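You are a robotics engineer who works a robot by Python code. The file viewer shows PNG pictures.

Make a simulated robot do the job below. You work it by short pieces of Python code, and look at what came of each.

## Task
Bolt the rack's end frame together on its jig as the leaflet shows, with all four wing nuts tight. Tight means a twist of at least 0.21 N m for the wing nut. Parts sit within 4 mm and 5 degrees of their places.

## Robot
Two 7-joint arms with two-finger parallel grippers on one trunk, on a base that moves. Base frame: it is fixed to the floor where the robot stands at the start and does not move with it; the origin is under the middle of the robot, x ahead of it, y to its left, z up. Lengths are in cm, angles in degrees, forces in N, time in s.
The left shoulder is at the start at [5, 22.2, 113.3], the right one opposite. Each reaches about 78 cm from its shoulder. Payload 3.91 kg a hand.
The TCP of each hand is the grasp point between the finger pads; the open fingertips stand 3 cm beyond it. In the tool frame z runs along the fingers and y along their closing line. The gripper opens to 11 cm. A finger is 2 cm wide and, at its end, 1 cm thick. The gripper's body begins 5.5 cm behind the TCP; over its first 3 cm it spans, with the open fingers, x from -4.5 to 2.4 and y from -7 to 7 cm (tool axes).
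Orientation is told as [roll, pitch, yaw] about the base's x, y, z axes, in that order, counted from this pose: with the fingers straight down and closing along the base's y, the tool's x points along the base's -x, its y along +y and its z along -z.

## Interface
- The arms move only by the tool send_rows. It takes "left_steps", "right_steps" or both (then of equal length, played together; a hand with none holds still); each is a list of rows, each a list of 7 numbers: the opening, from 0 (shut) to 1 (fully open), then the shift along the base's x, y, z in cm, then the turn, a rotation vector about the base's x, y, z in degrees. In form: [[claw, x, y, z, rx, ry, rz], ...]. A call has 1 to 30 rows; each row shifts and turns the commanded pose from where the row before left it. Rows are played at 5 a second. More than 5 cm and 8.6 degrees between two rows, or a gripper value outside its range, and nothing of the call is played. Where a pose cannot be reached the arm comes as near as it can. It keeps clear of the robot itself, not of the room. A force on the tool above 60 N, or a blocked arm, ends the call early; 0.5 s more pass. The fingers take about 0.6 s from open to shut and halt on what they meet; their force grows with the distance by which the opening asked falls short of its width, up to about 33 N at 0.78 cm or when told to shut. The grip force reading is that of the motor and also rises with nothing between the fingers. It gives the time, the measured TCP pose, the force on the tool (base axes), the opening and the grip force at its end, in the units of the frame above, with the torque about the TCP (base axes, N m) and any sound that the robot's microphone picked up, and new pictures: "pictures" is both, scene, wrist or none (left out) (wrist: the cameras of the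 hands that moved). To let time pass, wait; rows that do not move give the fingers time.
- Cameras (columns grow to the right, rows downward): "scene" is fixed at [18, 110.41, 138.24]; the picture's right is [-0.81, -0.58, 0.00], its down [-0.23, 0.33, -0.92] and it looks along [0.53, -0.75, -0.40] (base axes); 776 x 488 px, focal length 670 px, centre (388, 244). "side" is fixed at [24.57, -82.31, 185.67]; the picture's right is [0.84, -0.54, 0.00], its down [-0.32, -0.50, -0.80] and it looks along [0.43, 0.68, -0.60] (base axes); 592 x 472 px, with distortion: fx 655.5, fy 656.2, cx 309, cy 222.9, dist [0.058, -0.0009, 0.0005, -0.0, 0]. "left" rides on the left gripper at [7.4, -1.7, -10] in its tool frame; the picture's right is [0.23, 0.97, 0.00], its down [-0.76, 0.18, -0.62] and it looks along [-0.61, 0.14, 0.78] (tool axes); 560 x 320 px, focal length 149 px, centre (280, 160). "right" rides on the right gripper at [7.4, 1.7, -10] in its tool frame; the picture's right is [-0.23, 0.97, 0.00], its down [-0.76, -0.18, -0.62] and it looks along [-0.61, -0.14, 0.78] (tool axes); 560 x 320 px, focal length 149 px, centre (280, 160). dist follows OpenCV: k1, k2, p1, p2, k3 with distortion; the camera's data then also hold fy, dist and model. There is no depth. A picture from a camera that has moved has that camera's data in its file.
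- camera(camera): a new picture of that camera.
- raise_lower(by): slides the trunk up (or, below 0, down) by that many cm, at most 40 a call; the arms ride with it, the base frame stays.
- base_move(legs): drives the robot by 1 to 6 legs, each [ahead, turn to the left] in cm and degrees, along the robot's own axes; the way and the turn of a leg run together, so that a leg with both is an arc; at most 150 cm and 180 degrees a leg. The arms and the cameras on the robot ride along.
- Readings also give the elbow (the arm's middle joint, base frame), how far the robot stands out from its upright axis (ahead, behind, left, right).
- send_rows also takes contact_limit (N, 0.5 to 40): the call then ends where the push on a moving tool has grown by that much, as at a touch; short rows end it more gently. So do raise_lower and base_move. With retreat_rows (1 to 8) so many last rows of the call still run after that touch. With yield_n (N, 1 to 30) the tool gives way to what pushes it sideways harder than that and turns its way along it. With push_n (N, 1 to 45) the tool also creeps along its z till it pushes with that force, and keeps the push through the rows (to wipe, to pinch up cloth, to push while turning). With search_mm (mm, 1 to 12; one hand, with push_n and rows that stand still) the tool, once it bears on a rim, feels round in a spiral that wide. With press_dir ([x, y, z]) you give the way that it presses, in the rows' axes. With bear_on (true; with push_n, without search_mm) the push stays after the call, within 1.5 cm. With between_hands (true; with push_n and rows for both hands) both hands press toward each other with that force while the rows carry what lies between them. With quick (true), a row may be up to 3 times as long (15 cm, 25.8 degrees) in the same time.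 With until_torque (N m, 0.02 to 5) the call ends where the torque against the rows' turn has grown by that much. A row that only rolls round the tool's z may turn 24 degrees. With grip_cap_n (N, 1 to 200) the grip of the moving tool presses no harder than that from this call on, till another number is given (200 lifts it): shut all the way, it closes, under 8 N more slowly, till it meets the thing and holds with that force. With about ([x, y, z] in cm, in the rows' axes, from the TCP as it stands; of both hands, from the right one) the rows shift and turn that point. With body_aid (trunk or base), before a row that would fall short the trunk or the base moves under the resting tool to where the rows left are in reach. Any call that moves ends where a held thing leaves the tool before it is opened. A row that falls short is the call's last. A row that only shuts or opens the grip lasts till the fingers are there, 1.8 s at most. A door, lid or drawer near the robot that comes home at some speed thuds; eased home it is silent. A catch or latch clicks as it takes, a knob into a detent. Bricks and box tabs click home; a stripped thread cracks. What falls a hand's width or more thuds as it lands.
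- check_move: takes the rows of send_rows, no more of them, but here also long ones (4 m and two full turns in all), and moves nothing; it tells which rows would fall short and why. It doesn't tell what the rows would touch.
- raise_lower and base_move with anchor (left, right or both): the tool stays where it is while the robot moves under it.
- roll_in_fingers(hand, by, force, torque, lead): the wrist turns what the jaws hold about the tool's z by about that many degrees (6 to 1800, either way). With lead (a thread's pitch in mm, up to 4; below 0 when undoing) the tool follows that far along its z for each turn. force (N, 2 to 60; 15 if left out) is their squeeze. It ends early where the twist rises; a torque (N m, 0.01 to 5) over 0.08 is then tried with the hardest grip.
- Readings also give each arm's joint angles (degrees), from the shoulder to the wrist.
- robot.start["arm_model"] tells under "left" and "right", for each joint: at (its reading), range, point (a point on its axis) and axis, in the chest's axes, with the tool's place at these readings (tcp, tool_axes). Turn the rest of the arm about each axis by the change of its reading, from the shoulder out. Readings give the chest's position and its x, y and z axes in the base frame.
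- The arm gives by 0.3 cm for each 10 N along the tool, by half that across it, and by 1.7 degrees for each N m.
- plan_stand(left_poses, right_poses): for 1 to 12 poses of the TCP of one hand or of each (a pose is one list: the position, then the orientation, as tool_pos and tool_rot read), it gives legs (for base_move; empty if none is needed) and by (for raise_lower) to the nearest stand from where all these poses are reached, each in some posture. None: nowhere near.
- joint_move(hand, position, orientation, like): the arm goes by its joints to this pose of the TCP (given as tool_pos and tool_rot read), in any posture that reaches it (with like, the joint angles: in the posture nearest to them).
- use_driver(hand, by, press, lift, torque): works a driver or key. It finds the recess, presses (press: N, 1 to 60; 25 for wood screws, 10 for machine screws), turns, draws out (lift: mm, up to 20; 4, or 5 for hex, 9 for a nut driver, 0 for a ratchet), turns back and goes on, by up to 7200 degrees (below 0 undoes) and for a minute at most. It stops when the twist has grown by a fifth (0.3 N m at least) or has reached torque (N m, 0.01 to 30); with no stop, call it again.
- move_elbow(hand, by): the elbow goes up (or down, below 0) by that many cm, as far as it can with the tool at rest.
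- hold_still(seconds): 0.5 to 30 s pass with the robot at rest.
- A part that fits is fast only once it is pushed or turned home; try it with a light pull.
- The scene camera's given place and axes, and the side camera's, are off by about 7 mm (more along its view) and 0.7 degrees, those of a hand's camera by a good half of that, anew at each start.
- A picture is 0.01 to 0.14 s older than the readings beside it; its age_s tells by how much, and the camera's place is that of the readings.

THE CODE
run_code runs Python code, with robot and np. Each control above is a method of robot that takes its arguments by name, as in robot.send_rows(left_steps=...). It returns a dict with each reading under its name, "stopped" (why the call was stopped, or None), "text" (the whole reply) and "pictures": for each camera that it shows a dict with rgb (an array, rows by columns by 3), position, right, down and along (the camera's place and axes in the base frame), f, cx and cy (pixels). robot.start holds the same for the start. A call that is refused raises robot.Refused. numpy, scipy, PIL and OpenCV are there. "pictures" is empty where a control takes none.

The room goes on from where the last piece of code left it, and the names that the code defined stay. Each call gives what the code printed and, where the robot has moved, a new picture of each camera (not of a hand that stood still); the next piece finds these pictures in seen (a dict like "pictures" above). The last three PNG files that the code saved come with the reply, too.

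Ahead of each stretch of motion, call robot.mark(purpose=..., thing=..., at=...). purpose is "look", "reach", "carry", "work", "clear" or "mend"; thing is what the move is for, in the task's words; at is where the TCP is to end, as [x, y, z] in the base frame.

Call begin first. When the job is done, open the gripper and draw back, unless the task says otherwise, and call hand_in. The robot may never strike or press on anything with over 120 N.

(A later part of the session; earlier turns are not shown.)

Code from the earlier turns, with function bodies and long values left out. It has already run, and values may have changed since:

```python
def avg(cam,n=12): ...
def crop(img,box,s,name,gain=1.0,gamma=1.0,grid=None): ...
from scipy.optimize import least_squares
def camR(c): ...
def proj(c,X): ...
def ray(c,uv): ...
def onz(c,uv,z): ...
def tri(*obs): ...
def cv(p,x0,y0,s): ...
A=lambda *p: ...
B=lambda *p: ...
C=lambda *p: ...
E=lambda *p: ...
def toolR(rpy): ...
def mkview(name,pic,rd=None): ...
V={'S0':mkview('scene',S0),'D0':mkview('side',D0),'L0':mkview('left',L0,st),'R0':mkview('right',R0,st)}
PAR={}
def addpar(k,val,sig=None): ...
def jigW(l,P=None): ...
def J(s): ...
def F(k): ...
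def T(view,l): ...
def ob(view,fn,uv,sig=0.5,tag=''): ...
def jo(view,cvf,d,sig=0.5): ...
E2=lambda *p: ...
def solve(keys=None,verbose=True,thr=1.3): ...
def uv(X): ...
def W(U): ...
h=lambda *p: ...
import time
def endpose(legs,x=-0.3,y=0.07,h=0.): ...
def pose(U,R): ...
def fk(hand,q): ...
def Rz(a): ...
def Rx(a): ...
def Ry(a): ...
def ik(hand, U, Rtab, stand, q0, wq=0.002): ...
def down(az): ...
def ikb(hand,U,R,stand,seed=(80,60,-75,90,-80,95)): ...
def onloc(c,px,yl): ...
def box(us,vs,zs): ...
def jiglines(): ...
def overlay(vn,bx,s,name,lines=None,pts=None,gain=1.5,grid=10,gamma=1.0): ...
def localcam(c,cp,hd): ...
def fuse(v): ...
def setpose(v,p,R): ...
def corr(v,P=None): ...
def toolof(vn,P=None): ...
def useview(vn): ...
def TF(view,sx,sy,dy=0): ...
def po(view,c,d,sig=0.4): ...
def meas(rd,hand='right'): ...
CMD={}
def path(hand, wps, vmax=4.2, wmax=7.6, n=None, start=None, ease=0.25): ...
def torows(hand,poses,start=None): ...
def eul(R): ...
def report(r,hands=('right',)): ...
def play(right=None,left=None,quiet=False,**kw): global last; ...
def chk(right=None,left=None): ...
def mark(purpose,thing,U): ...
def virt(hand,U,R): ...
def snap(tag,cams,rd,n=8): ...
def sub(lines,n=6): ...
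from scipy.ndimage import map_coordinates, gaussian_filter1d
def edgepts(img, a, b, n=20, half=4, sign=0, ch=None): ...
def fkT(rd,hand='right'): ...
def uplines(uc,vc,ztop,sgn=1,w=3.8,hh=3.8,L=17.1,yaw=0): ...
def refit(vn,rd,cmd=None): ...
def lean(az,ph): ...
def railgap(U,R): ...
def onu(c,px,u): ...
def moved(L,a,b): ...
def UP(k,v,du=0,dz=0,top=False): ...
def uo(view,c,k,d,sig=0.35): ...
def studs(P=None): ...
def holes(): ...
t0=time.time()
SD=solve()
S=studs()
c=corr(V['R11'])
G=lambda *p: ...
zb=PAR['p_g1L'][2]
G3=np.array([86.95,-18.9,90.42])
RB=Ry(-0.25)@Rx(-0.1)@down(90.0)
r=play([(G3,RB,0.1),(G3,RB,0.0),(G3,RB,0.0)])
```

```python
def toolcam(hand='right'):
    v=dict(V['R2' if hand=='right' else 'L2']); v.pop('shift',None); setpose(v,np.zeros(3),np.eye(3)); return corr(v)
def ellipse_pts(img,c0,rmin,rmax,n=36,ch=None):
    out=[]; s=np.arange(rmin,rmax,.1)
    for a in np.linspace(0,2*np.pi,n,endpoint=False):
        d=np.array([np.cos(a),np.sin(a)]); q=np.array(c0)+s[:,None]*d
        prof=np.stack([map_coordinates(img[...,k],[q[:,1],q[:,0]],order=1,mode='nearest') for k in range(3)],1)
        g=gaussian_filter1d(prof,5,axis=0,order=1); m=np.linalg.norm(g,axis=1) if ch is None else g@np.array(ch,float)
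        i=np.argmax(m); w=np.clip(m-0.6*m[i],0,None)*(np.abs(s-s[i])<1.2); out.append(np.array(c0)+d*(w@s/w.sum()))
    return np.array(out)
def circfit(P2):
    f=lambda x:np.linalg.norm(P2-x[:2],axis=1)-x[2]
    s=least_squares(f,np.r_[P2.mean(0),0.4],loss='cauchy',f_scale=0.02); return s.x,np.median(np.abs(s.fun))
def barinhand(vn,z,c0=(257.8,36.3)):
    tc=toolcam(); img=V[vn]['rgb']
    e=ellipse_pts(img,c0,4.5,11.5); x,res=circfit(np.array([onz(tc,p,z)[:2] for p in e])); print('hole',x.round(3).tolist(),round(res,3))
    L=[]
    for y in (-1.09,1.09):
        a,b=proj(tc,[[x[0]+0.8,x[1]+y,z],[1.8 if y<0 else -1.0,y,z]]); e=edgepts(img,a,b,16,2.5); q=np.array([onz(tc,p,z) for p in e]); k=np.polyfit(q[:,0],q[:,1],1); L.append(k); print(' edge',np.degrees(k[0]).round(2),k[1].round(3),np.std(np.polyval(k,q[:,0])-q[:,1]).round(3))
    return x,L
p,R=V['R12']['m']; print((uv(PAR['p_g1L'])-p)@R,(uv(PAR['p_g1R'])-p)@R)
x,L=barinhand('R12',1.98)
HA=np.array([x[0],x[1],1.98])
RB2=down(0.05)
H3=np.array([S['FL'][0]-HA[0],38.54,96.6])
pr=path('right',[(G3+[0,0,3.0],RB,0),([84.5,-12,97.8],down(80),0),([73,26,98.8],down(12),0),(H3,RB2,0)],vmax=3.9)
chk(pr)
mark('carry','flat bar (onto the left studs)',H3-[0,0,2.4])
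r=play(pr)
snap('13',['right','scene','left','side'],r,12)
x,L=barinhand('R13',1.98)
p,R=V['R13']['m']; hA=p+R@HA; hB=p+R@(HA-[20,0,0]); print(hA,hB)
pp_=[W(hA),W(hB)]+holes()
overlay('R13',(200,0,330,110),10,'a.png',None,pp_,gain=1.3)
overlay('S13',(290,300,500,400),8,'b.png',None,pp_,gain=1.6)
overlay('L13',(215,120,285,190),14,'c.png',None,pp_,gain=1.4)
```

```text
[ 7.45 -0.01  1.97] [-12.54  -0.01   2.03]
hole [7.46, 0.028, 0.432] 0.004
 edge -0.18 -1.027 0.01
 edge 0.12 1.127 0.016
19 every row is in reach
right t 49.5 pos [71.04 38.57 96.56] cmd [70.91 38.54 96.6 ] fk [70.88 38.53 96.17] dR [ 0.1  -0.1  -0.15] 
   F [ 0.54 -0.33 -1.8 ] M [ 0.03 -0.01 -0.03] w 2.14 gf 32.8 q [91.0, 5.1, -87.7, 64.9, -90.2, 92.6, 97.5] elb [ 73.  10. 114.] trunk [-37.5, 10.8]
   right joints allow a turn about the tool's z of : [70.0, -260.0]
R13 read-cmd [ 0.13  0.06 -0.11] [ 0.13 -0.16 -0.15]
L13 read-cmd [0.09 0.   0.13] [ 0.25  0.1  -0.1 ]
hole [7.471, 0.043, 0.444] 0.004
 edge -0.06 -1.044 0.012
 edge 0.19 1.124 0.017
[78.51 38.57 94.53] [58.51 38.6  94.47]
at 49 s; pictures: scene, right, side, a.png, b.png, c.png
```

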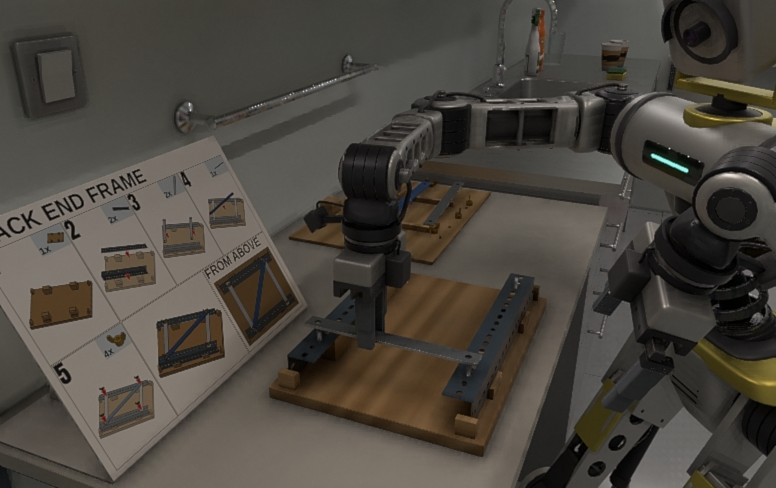

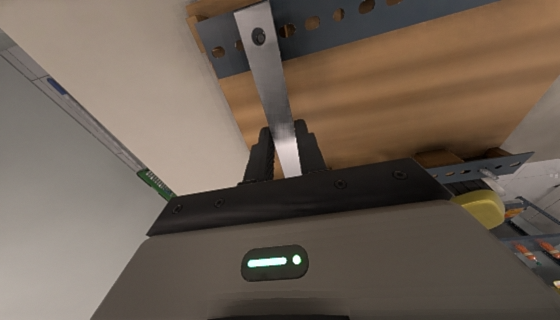

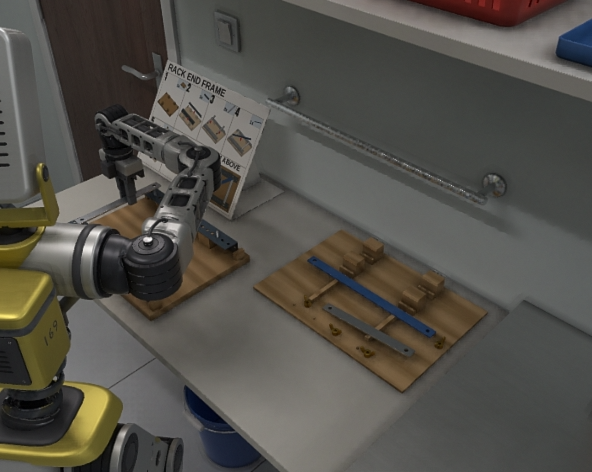

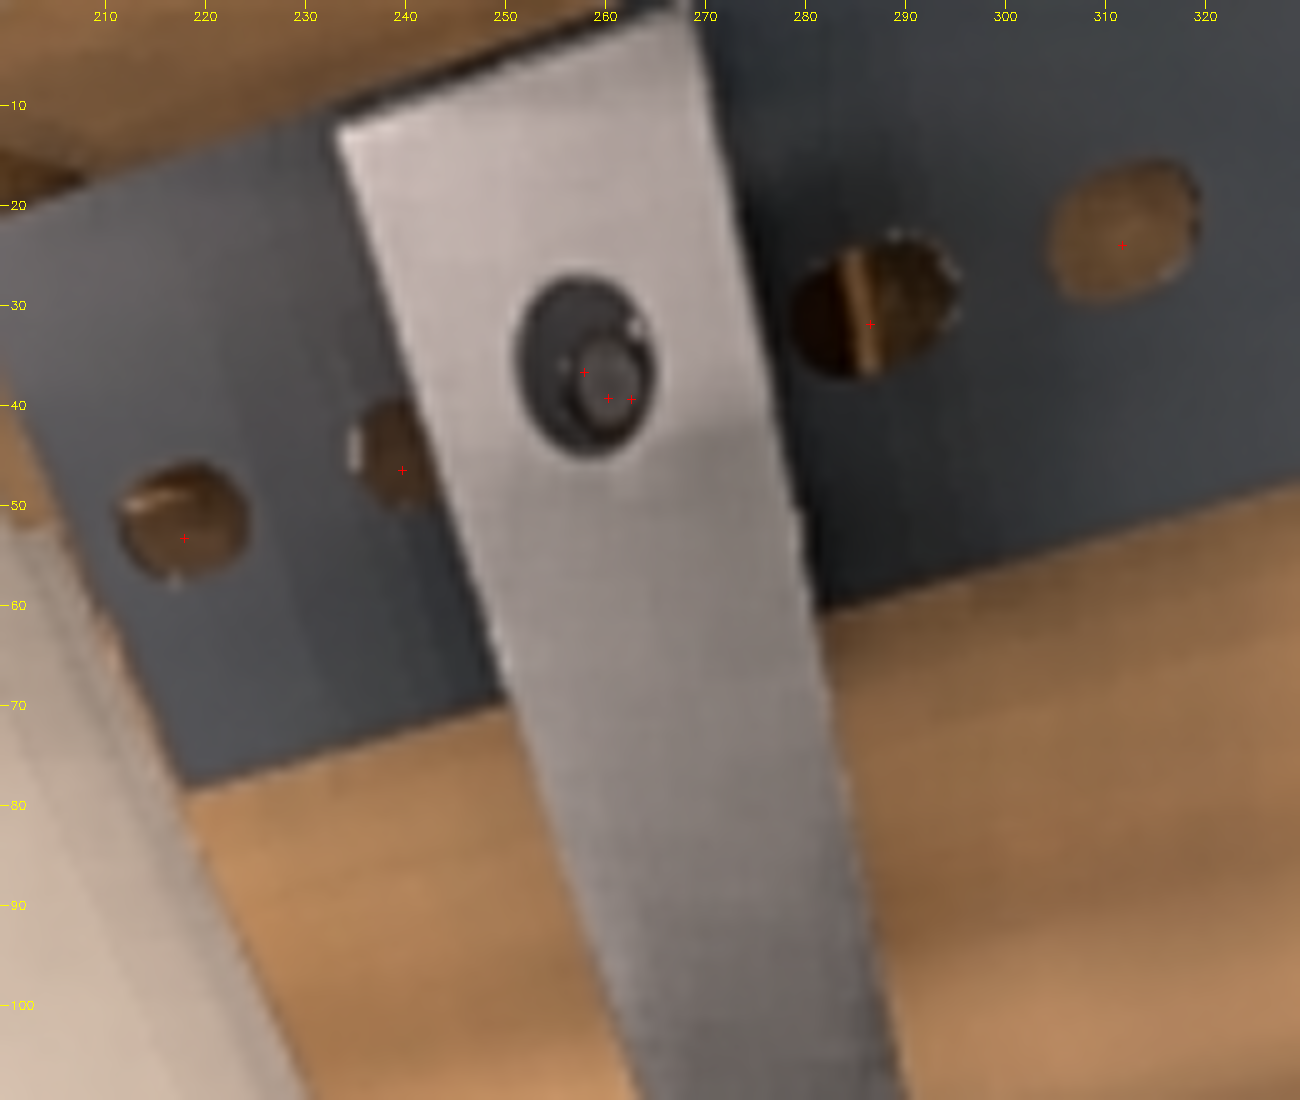

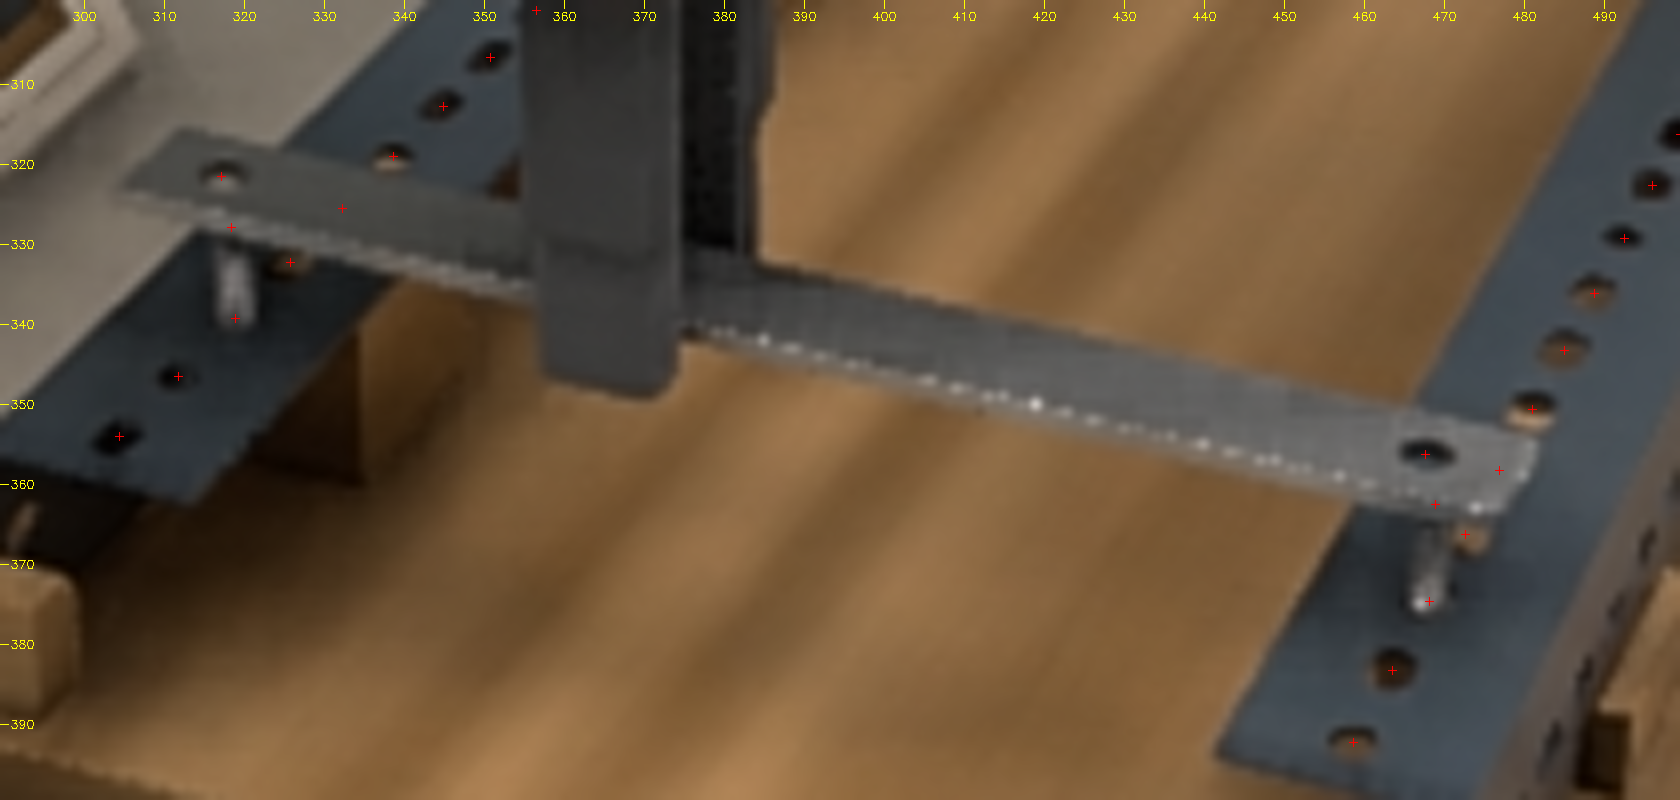

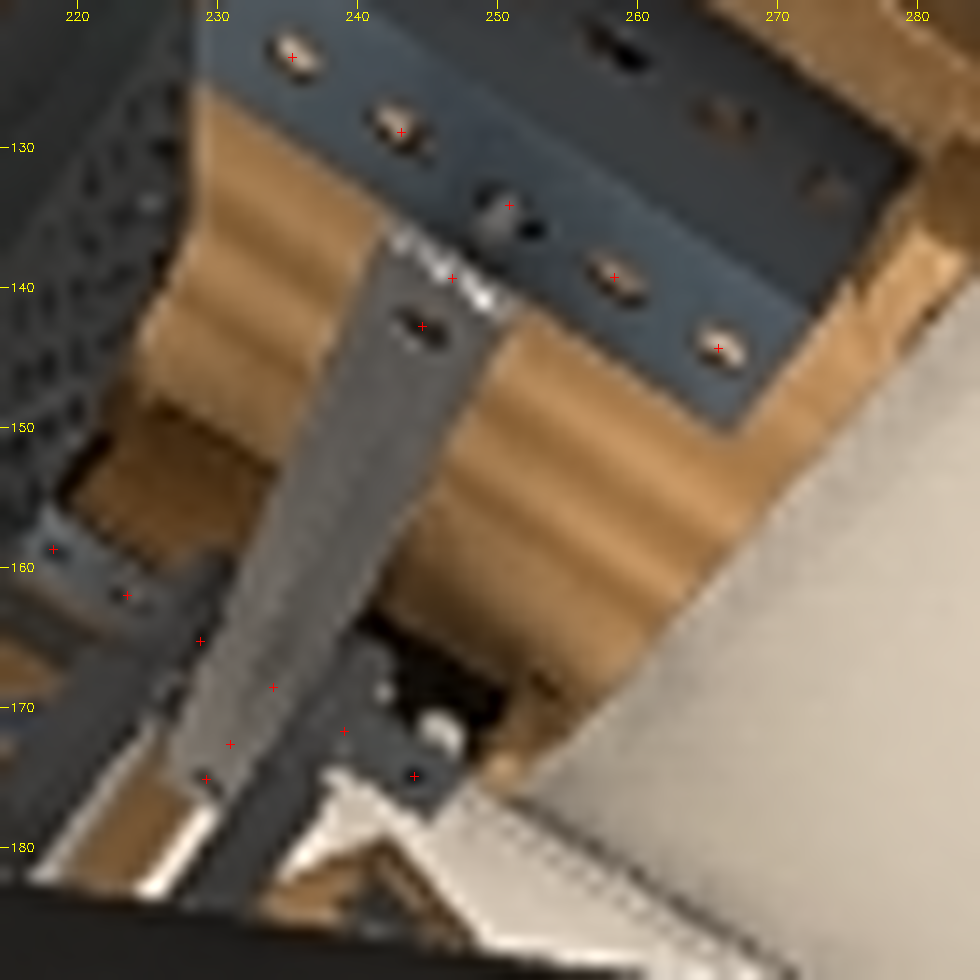

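```python
T3=H3+[-0.11,-0.03,-2.36]
r=play(path('right',[(H3+[-0.11,-0.03,-0.3],RB2,0),(T3,RB2,0)],vmax=0.45),contact_limit=4)
snap('14',['right','scene'],r,6)
overlay('R14',(200,0,330,110),10,'a.png',None,holes(),gain=1.3)
crop(V['S14']['rgb'],(290,300,500,400),8,'b.png',1.6)
```

```text
right t 51.4 pos [70.81 38.54 94.21] cmd [70.8  38.51 94.24] fk [70.76 38.53 93.93] dR [ 0.2   0.1  -0.25] 
   F [-0.09 -0.39  1.9 ] M [-0.02  0.24  0.04] w 2.14 gf 33.2 q [88.8, 5.3, -88.7, 65.3, -91.4, 90.4, 97.6] elb [ 73.  10. 113.] trunk [-37.5, 10.8]
   right joints allow a turn about the tool's z of : [70.0, -270.0]
R14 read-cmd [ 0.05  0.04 -0.  ] [ 0.19  0.13 -0.14]
at 51 s; pictures: scene, right, side, a.png, b.png
```

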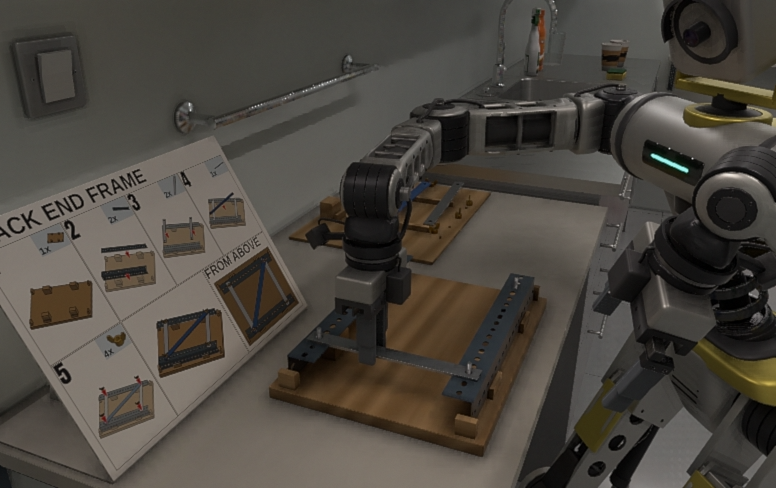

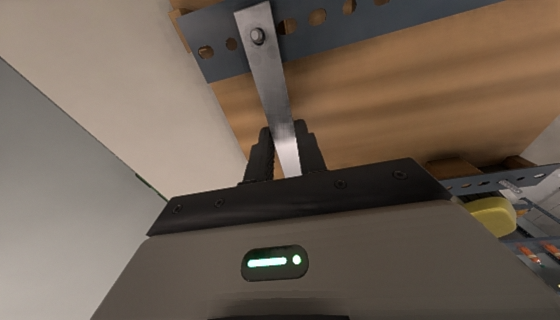

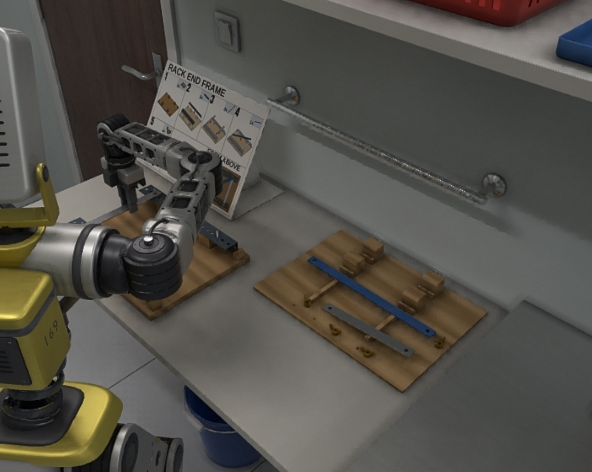

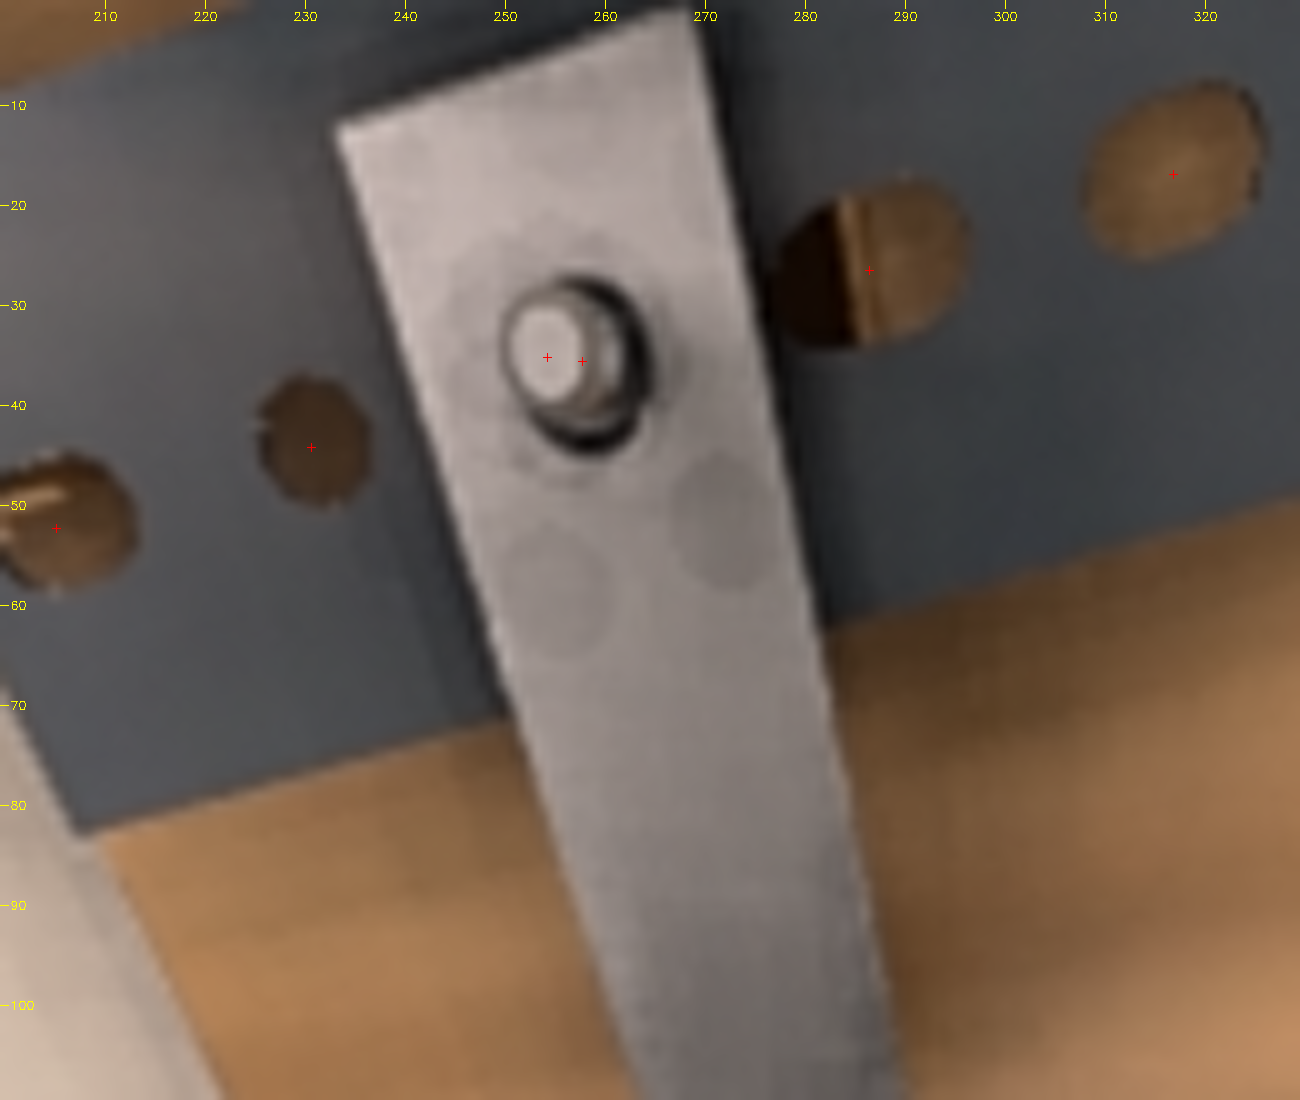

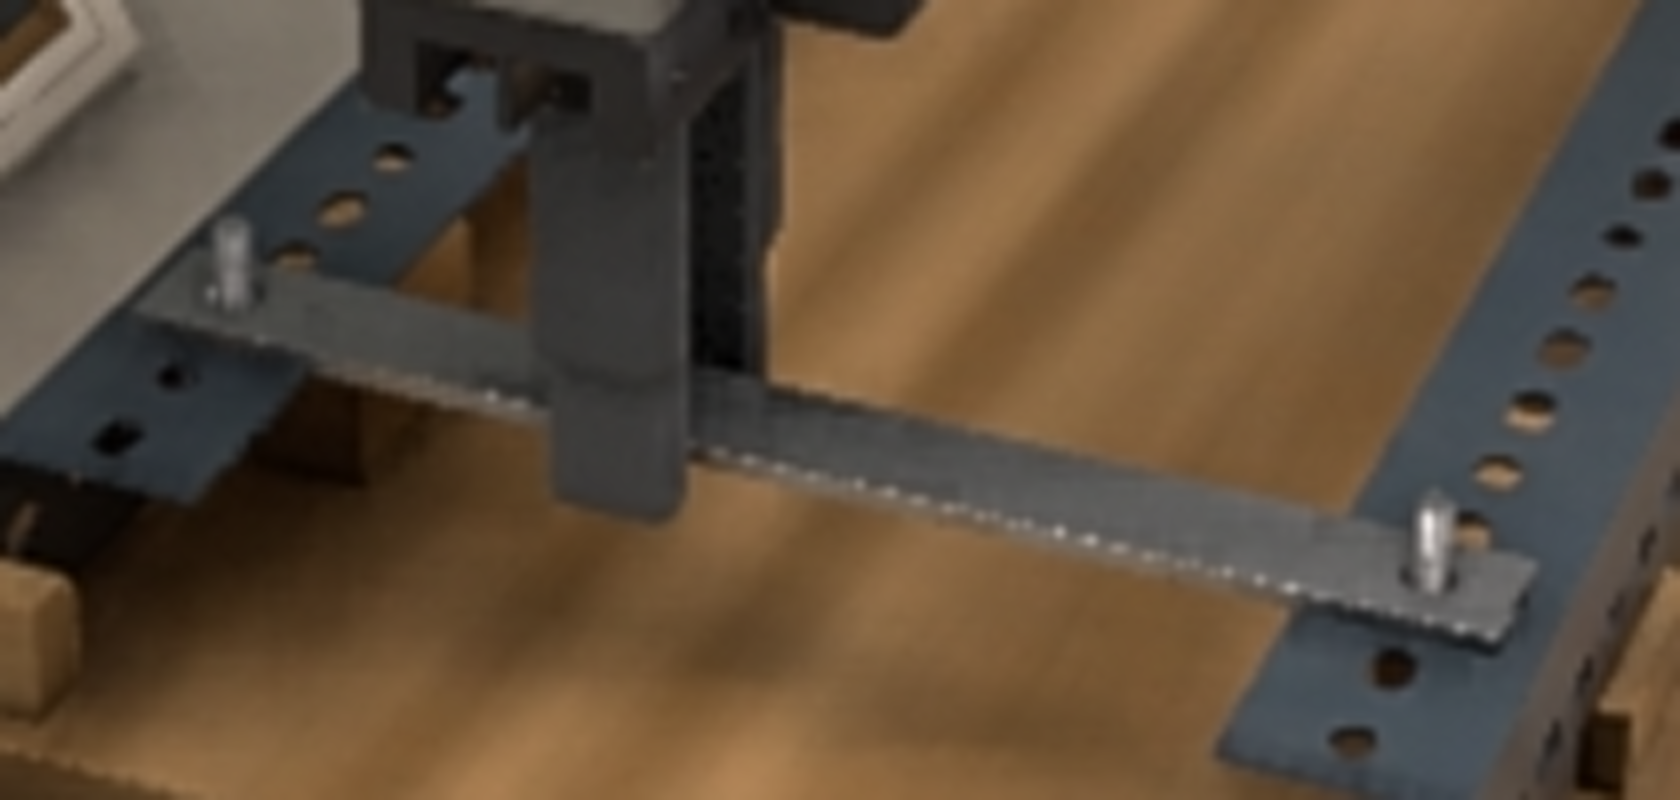

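```python
p0=CMD['right'][0].copy(); R0_=CMD['right'][1]
mark('clear','flat bar (first, on the left studs)',p0)
r=play([(p0,R0_,0.25),(p0,R0_,0.30)],quiet=True)
a,b=uv(PAR['p_g2L']),uv(PAR['p_g2R']); xd=(a-b)/np.linalg.norm(a-b); yd=np.cross([0,0,-1],xd); yd/=np.linalg.norm(yd); zd=np.cross(xd,yd)
RG=np.c_[xd,yd,zd]; OFFT=np.array([-0.08,0.19,-0.09])
G4=a-7.5*xd-2.1*zd-OFFT; print(G4,eul(RG))
RGc=Ry(-0.25)@Rx(-0.1)@Rz(-0.1)@RG
pr=path('right',[(p0+[0,0,3.2],R0_,0.3),([73,26,99.3],down(14),0.3),([82,-17,97],down(82),0.3),(G4-2.8*zd,RGc,0.3)],vmax=4.0)
chk(pr)
mark('reach','flat bar (second)',G4)
r=play(pr)
snap('15',['right','scene','side'],r,6)
overlay('R15',(130,0,450,200),5,'a.png',None,[PAR[k] for k in PAR if k.startswith('p_')],gain=1.1)
```

```text
[ 83.03 -25.27  90.18] [ -0.    -5.36 -89.06]
20 every row is in reach
right t 56.9 pos [ 83.14 -24.92  92.93] cmd [ 83.03 -25.01  92.97] fk [ 82.82 -24.92  93.25] dR [ 0.46 -0.14  0.  ] 
   F [ 0.51  0.91 -0.2 ] M [0.01 0.01 0.01] w 3.35 gf 0.0 q [84.6, 114.6, -88.9, 108.4, -93.7, 88.0, -59.3] elb [ 57. -36. 114.] trunk [-37.5, 10.8]
   right joints allow a turn about the tool's z of : [230.0, -110.0]
R15 read-cmd [ 0.07  0.11 -0.13] [ 0.4  -0.13  0.04]
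at 57 s; pictures: scene, right, side, a.png
```

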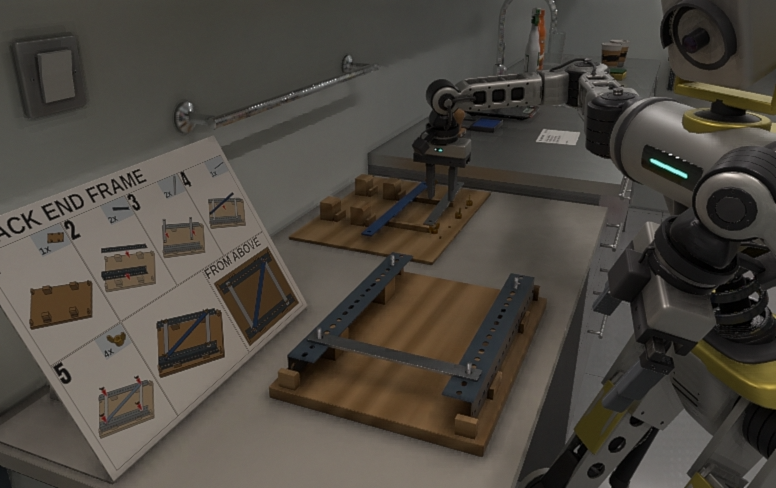

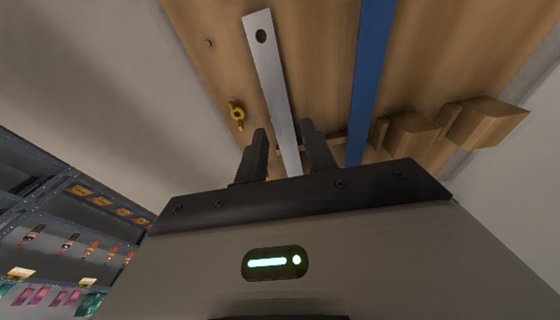

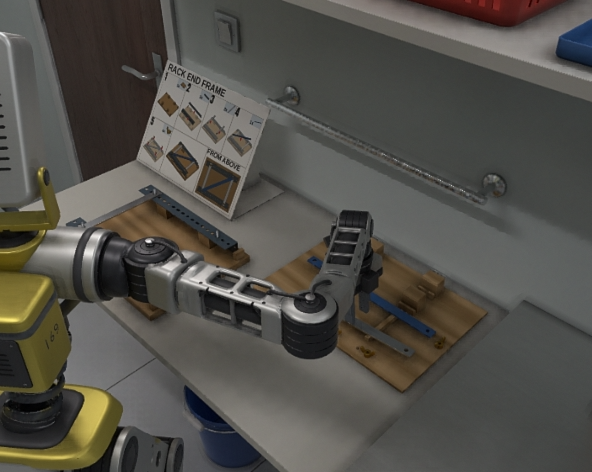

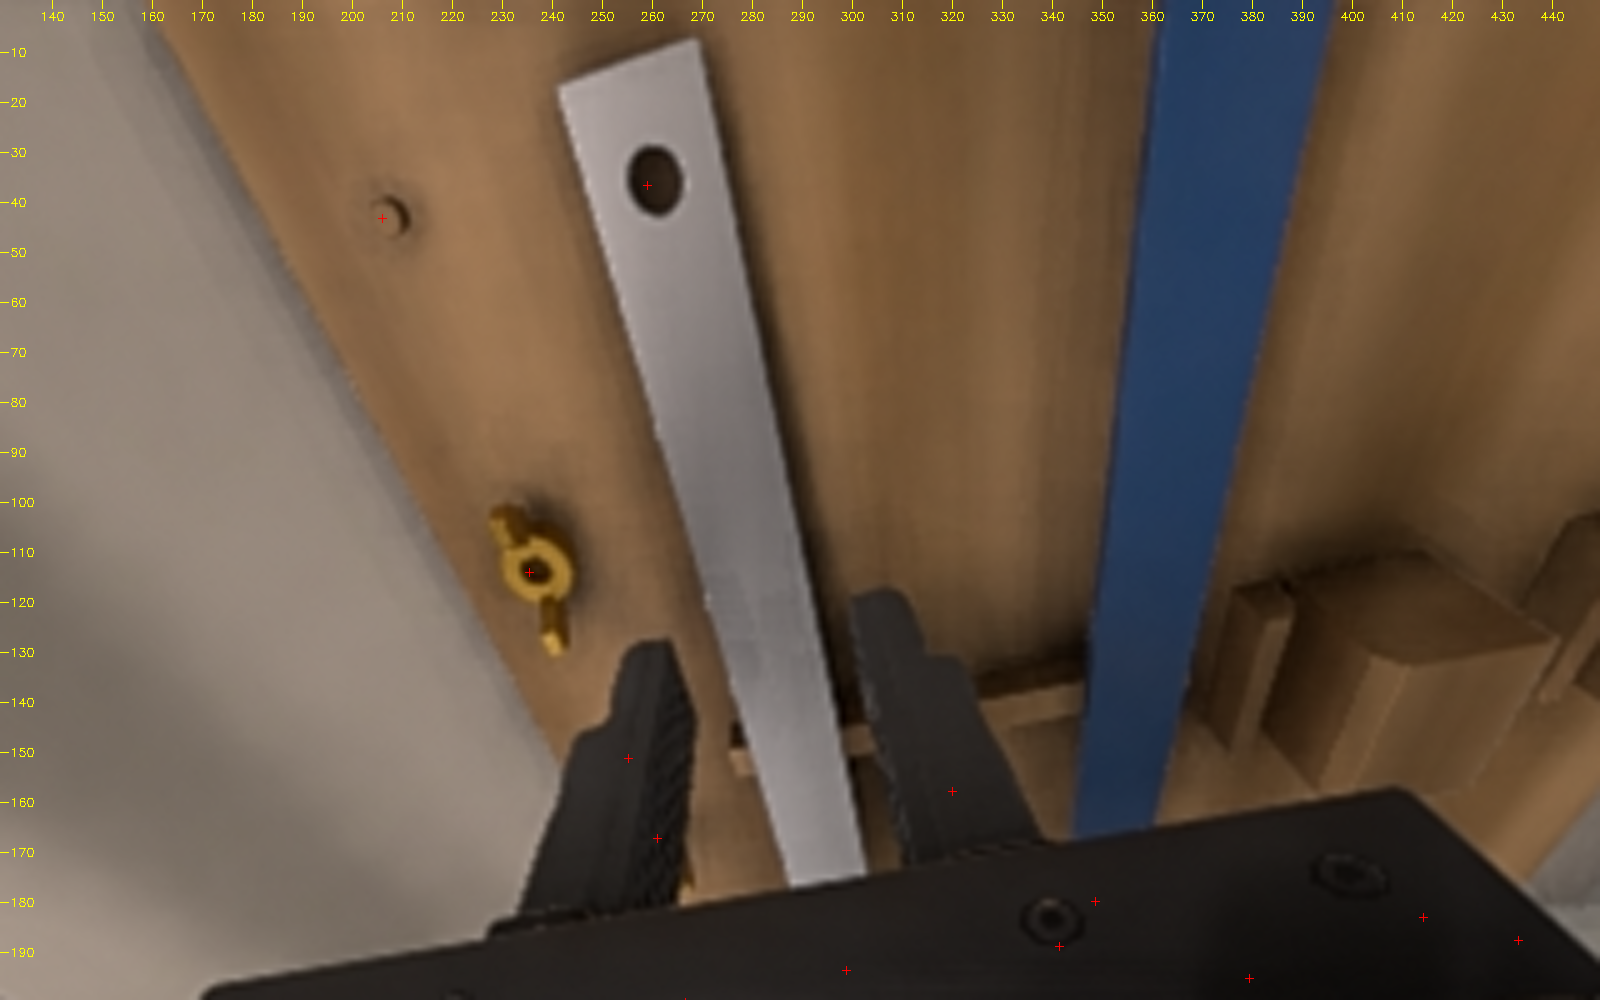

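```python
G4=G4+[-0.02,0.03,0.02]; RGc=Rx(-0.3)@RGc
r=play(path('right',[(G4,RGc,0.28)],vmax=1.1))
r=play([(G4,RGc,0.1),(G4,RGc,0.0),(G4,RGc,0.0)])
snap('16',['right'],r,6)
p,R=V['R16']['m']; print((a-p)@R,(b-p)@R)
x,L=barinhand('R16',2.1)
```

```text
right t 58.3 pos [ 83.02 -25.21  90.1 ] cmd [ 83.01 -25.24  90.2 ] fk [ 82.85 -25.25  90.06] dR [ 0.26  0.25 -0.04] 
   F [ 0.09  0.39 -0.6 ] M [ 0.01 -0.01  0.01] w 3.14 gf 0.0 q [86.8, 113.8, -96.3, 107.3, -96.4, 83.7, -59.1] elb [ 58. -36. 114.] trunk [-37.5, 10.8]
   right joints allow a turn about the tool's z of : [230.0, -110.0]
right t 59.3 pos [ 83.01 -25.19  90.08] cmd [ 83.01 -25.24  90.2 ] fk [ 82.92 -25.14  90.09] dR [-0.24 -0.16  0.1 ] 
   F [ 0.23 -0.36 -0.2 ] M [ 0.01 -0.03 -0.03] w 2.14 gf 33.4 q [86.7, 113.7, -96.2, 107.6, -96.8, 83.6, -58.7] elb [ 57. -36. 114.] trunk [-37.5, 10.8]
   left_mean force : [-0.31, 0.04, 0.03]
   right_mean force : [-0.15, -0.24, 0.01]
   right joints allow a turn about the tool's z of : [230.0, -110.0]
R16 read-cmd [ 0.04  0.01 -0.15] [-0.21 -0.05  0.05]
[ 7.67 -0.11  1.96] [-12.24  -0.09   2.18]
hole [7.606, 0.036, 0.43] 0.006
 edge 0.01 -1.063 0.009
 edge 0.13 1.122 0.013
at 59 s; pictures: scene, right, side
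```

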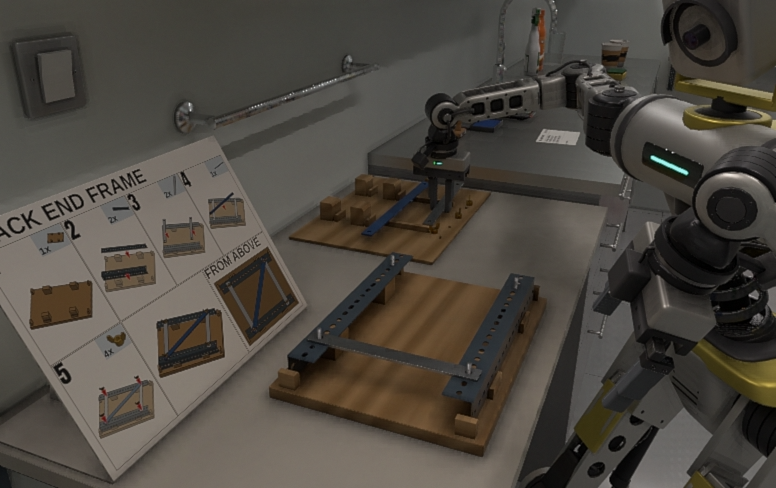

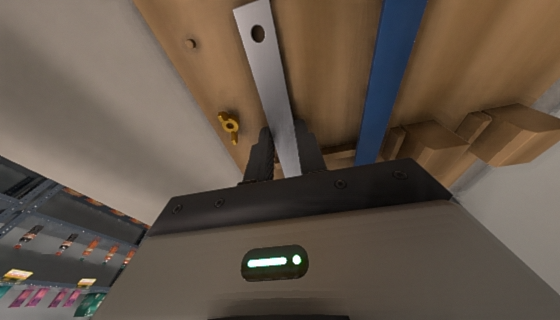

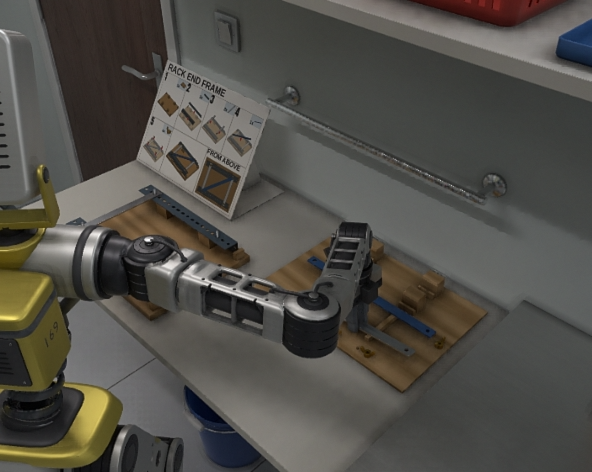

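```python
HA=np.array([7.61,0.035,2.03]); HB=np.array([-12.39,0.03,2.13])
RB3=Ry(0.25)@down(0.15)
H4=np.array([S['FR'][0]-7.61-0.03,13.84,96.7])
pr=path('right',[(G4-3.0*zd,RGc,0),([81.5,-18,97.8],down(78),0),([73,6,98.5],down(12),0),(H4,RB3,0)],vmax=3.6)
chk(pr)
mark('carry','flat bar (onto the right studs)',H4-[0,0,2.4])
r=play(pr)
snap('17',['right','scene','left'],r,12)
x,L=barinhand('R17',2.05,(257.6,34))
p,R=V['R17']['m']; hA=p+R@HA; hB=p+R@HB; print(hA,hB,S['FR'],S['NR'])
pp_=[W(hA),W(hB)]+holes()
overlay('R17',(200,0,330,110),10,'a.png',None,pp_,gain=1.3)
overlay('S17',(365,225,545,315),9,'b.png',None,pp_,gain=1.6)
overlay('L17',(100,30,190,140),10,'c.png',None,pp_,gain=1.4)
```

```text
17 every row is in reach
right t 63.2 pos [70.67 13.74 96.52] cmd [70.64 13.84 96.7 ] fk [70.56 13.74 96.26] dR [-0.2   0.15  0.25] 
   F [-0.5 -0.4 -1.1] M [ 0.03 -0.02  0.02] w 2.14 gf 32.6 q [89.4, 53.4, -85.1, 123.8, -87.4, 94.0, 107.7] elb [ 78. -14. 114.] trunk [-37.5, 10.8]
   right joints allow a turn about the tool's z of : [60.0, -280.0]
R17 read-cmd [ 0.14 -0.16 -0.21] [-0.23  0.15  0.16]
L17 read-cmd [ 0.1  -0.    0.12] [ 0.21  0.08 -0.12]
hole [7.619, 0.044, 0.436] 0.007
 edge -0.35 -1.024 0.011
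 edge 0.41 1.109 0.018
[78.37 13.67 94.41] [58.37 13.57 94.45] [78.28 13.85 93.6 ] [58.28 13.83 93.6 ]
at 63 s; pictures: scene, right, side, a.png, b.png, c.png
```

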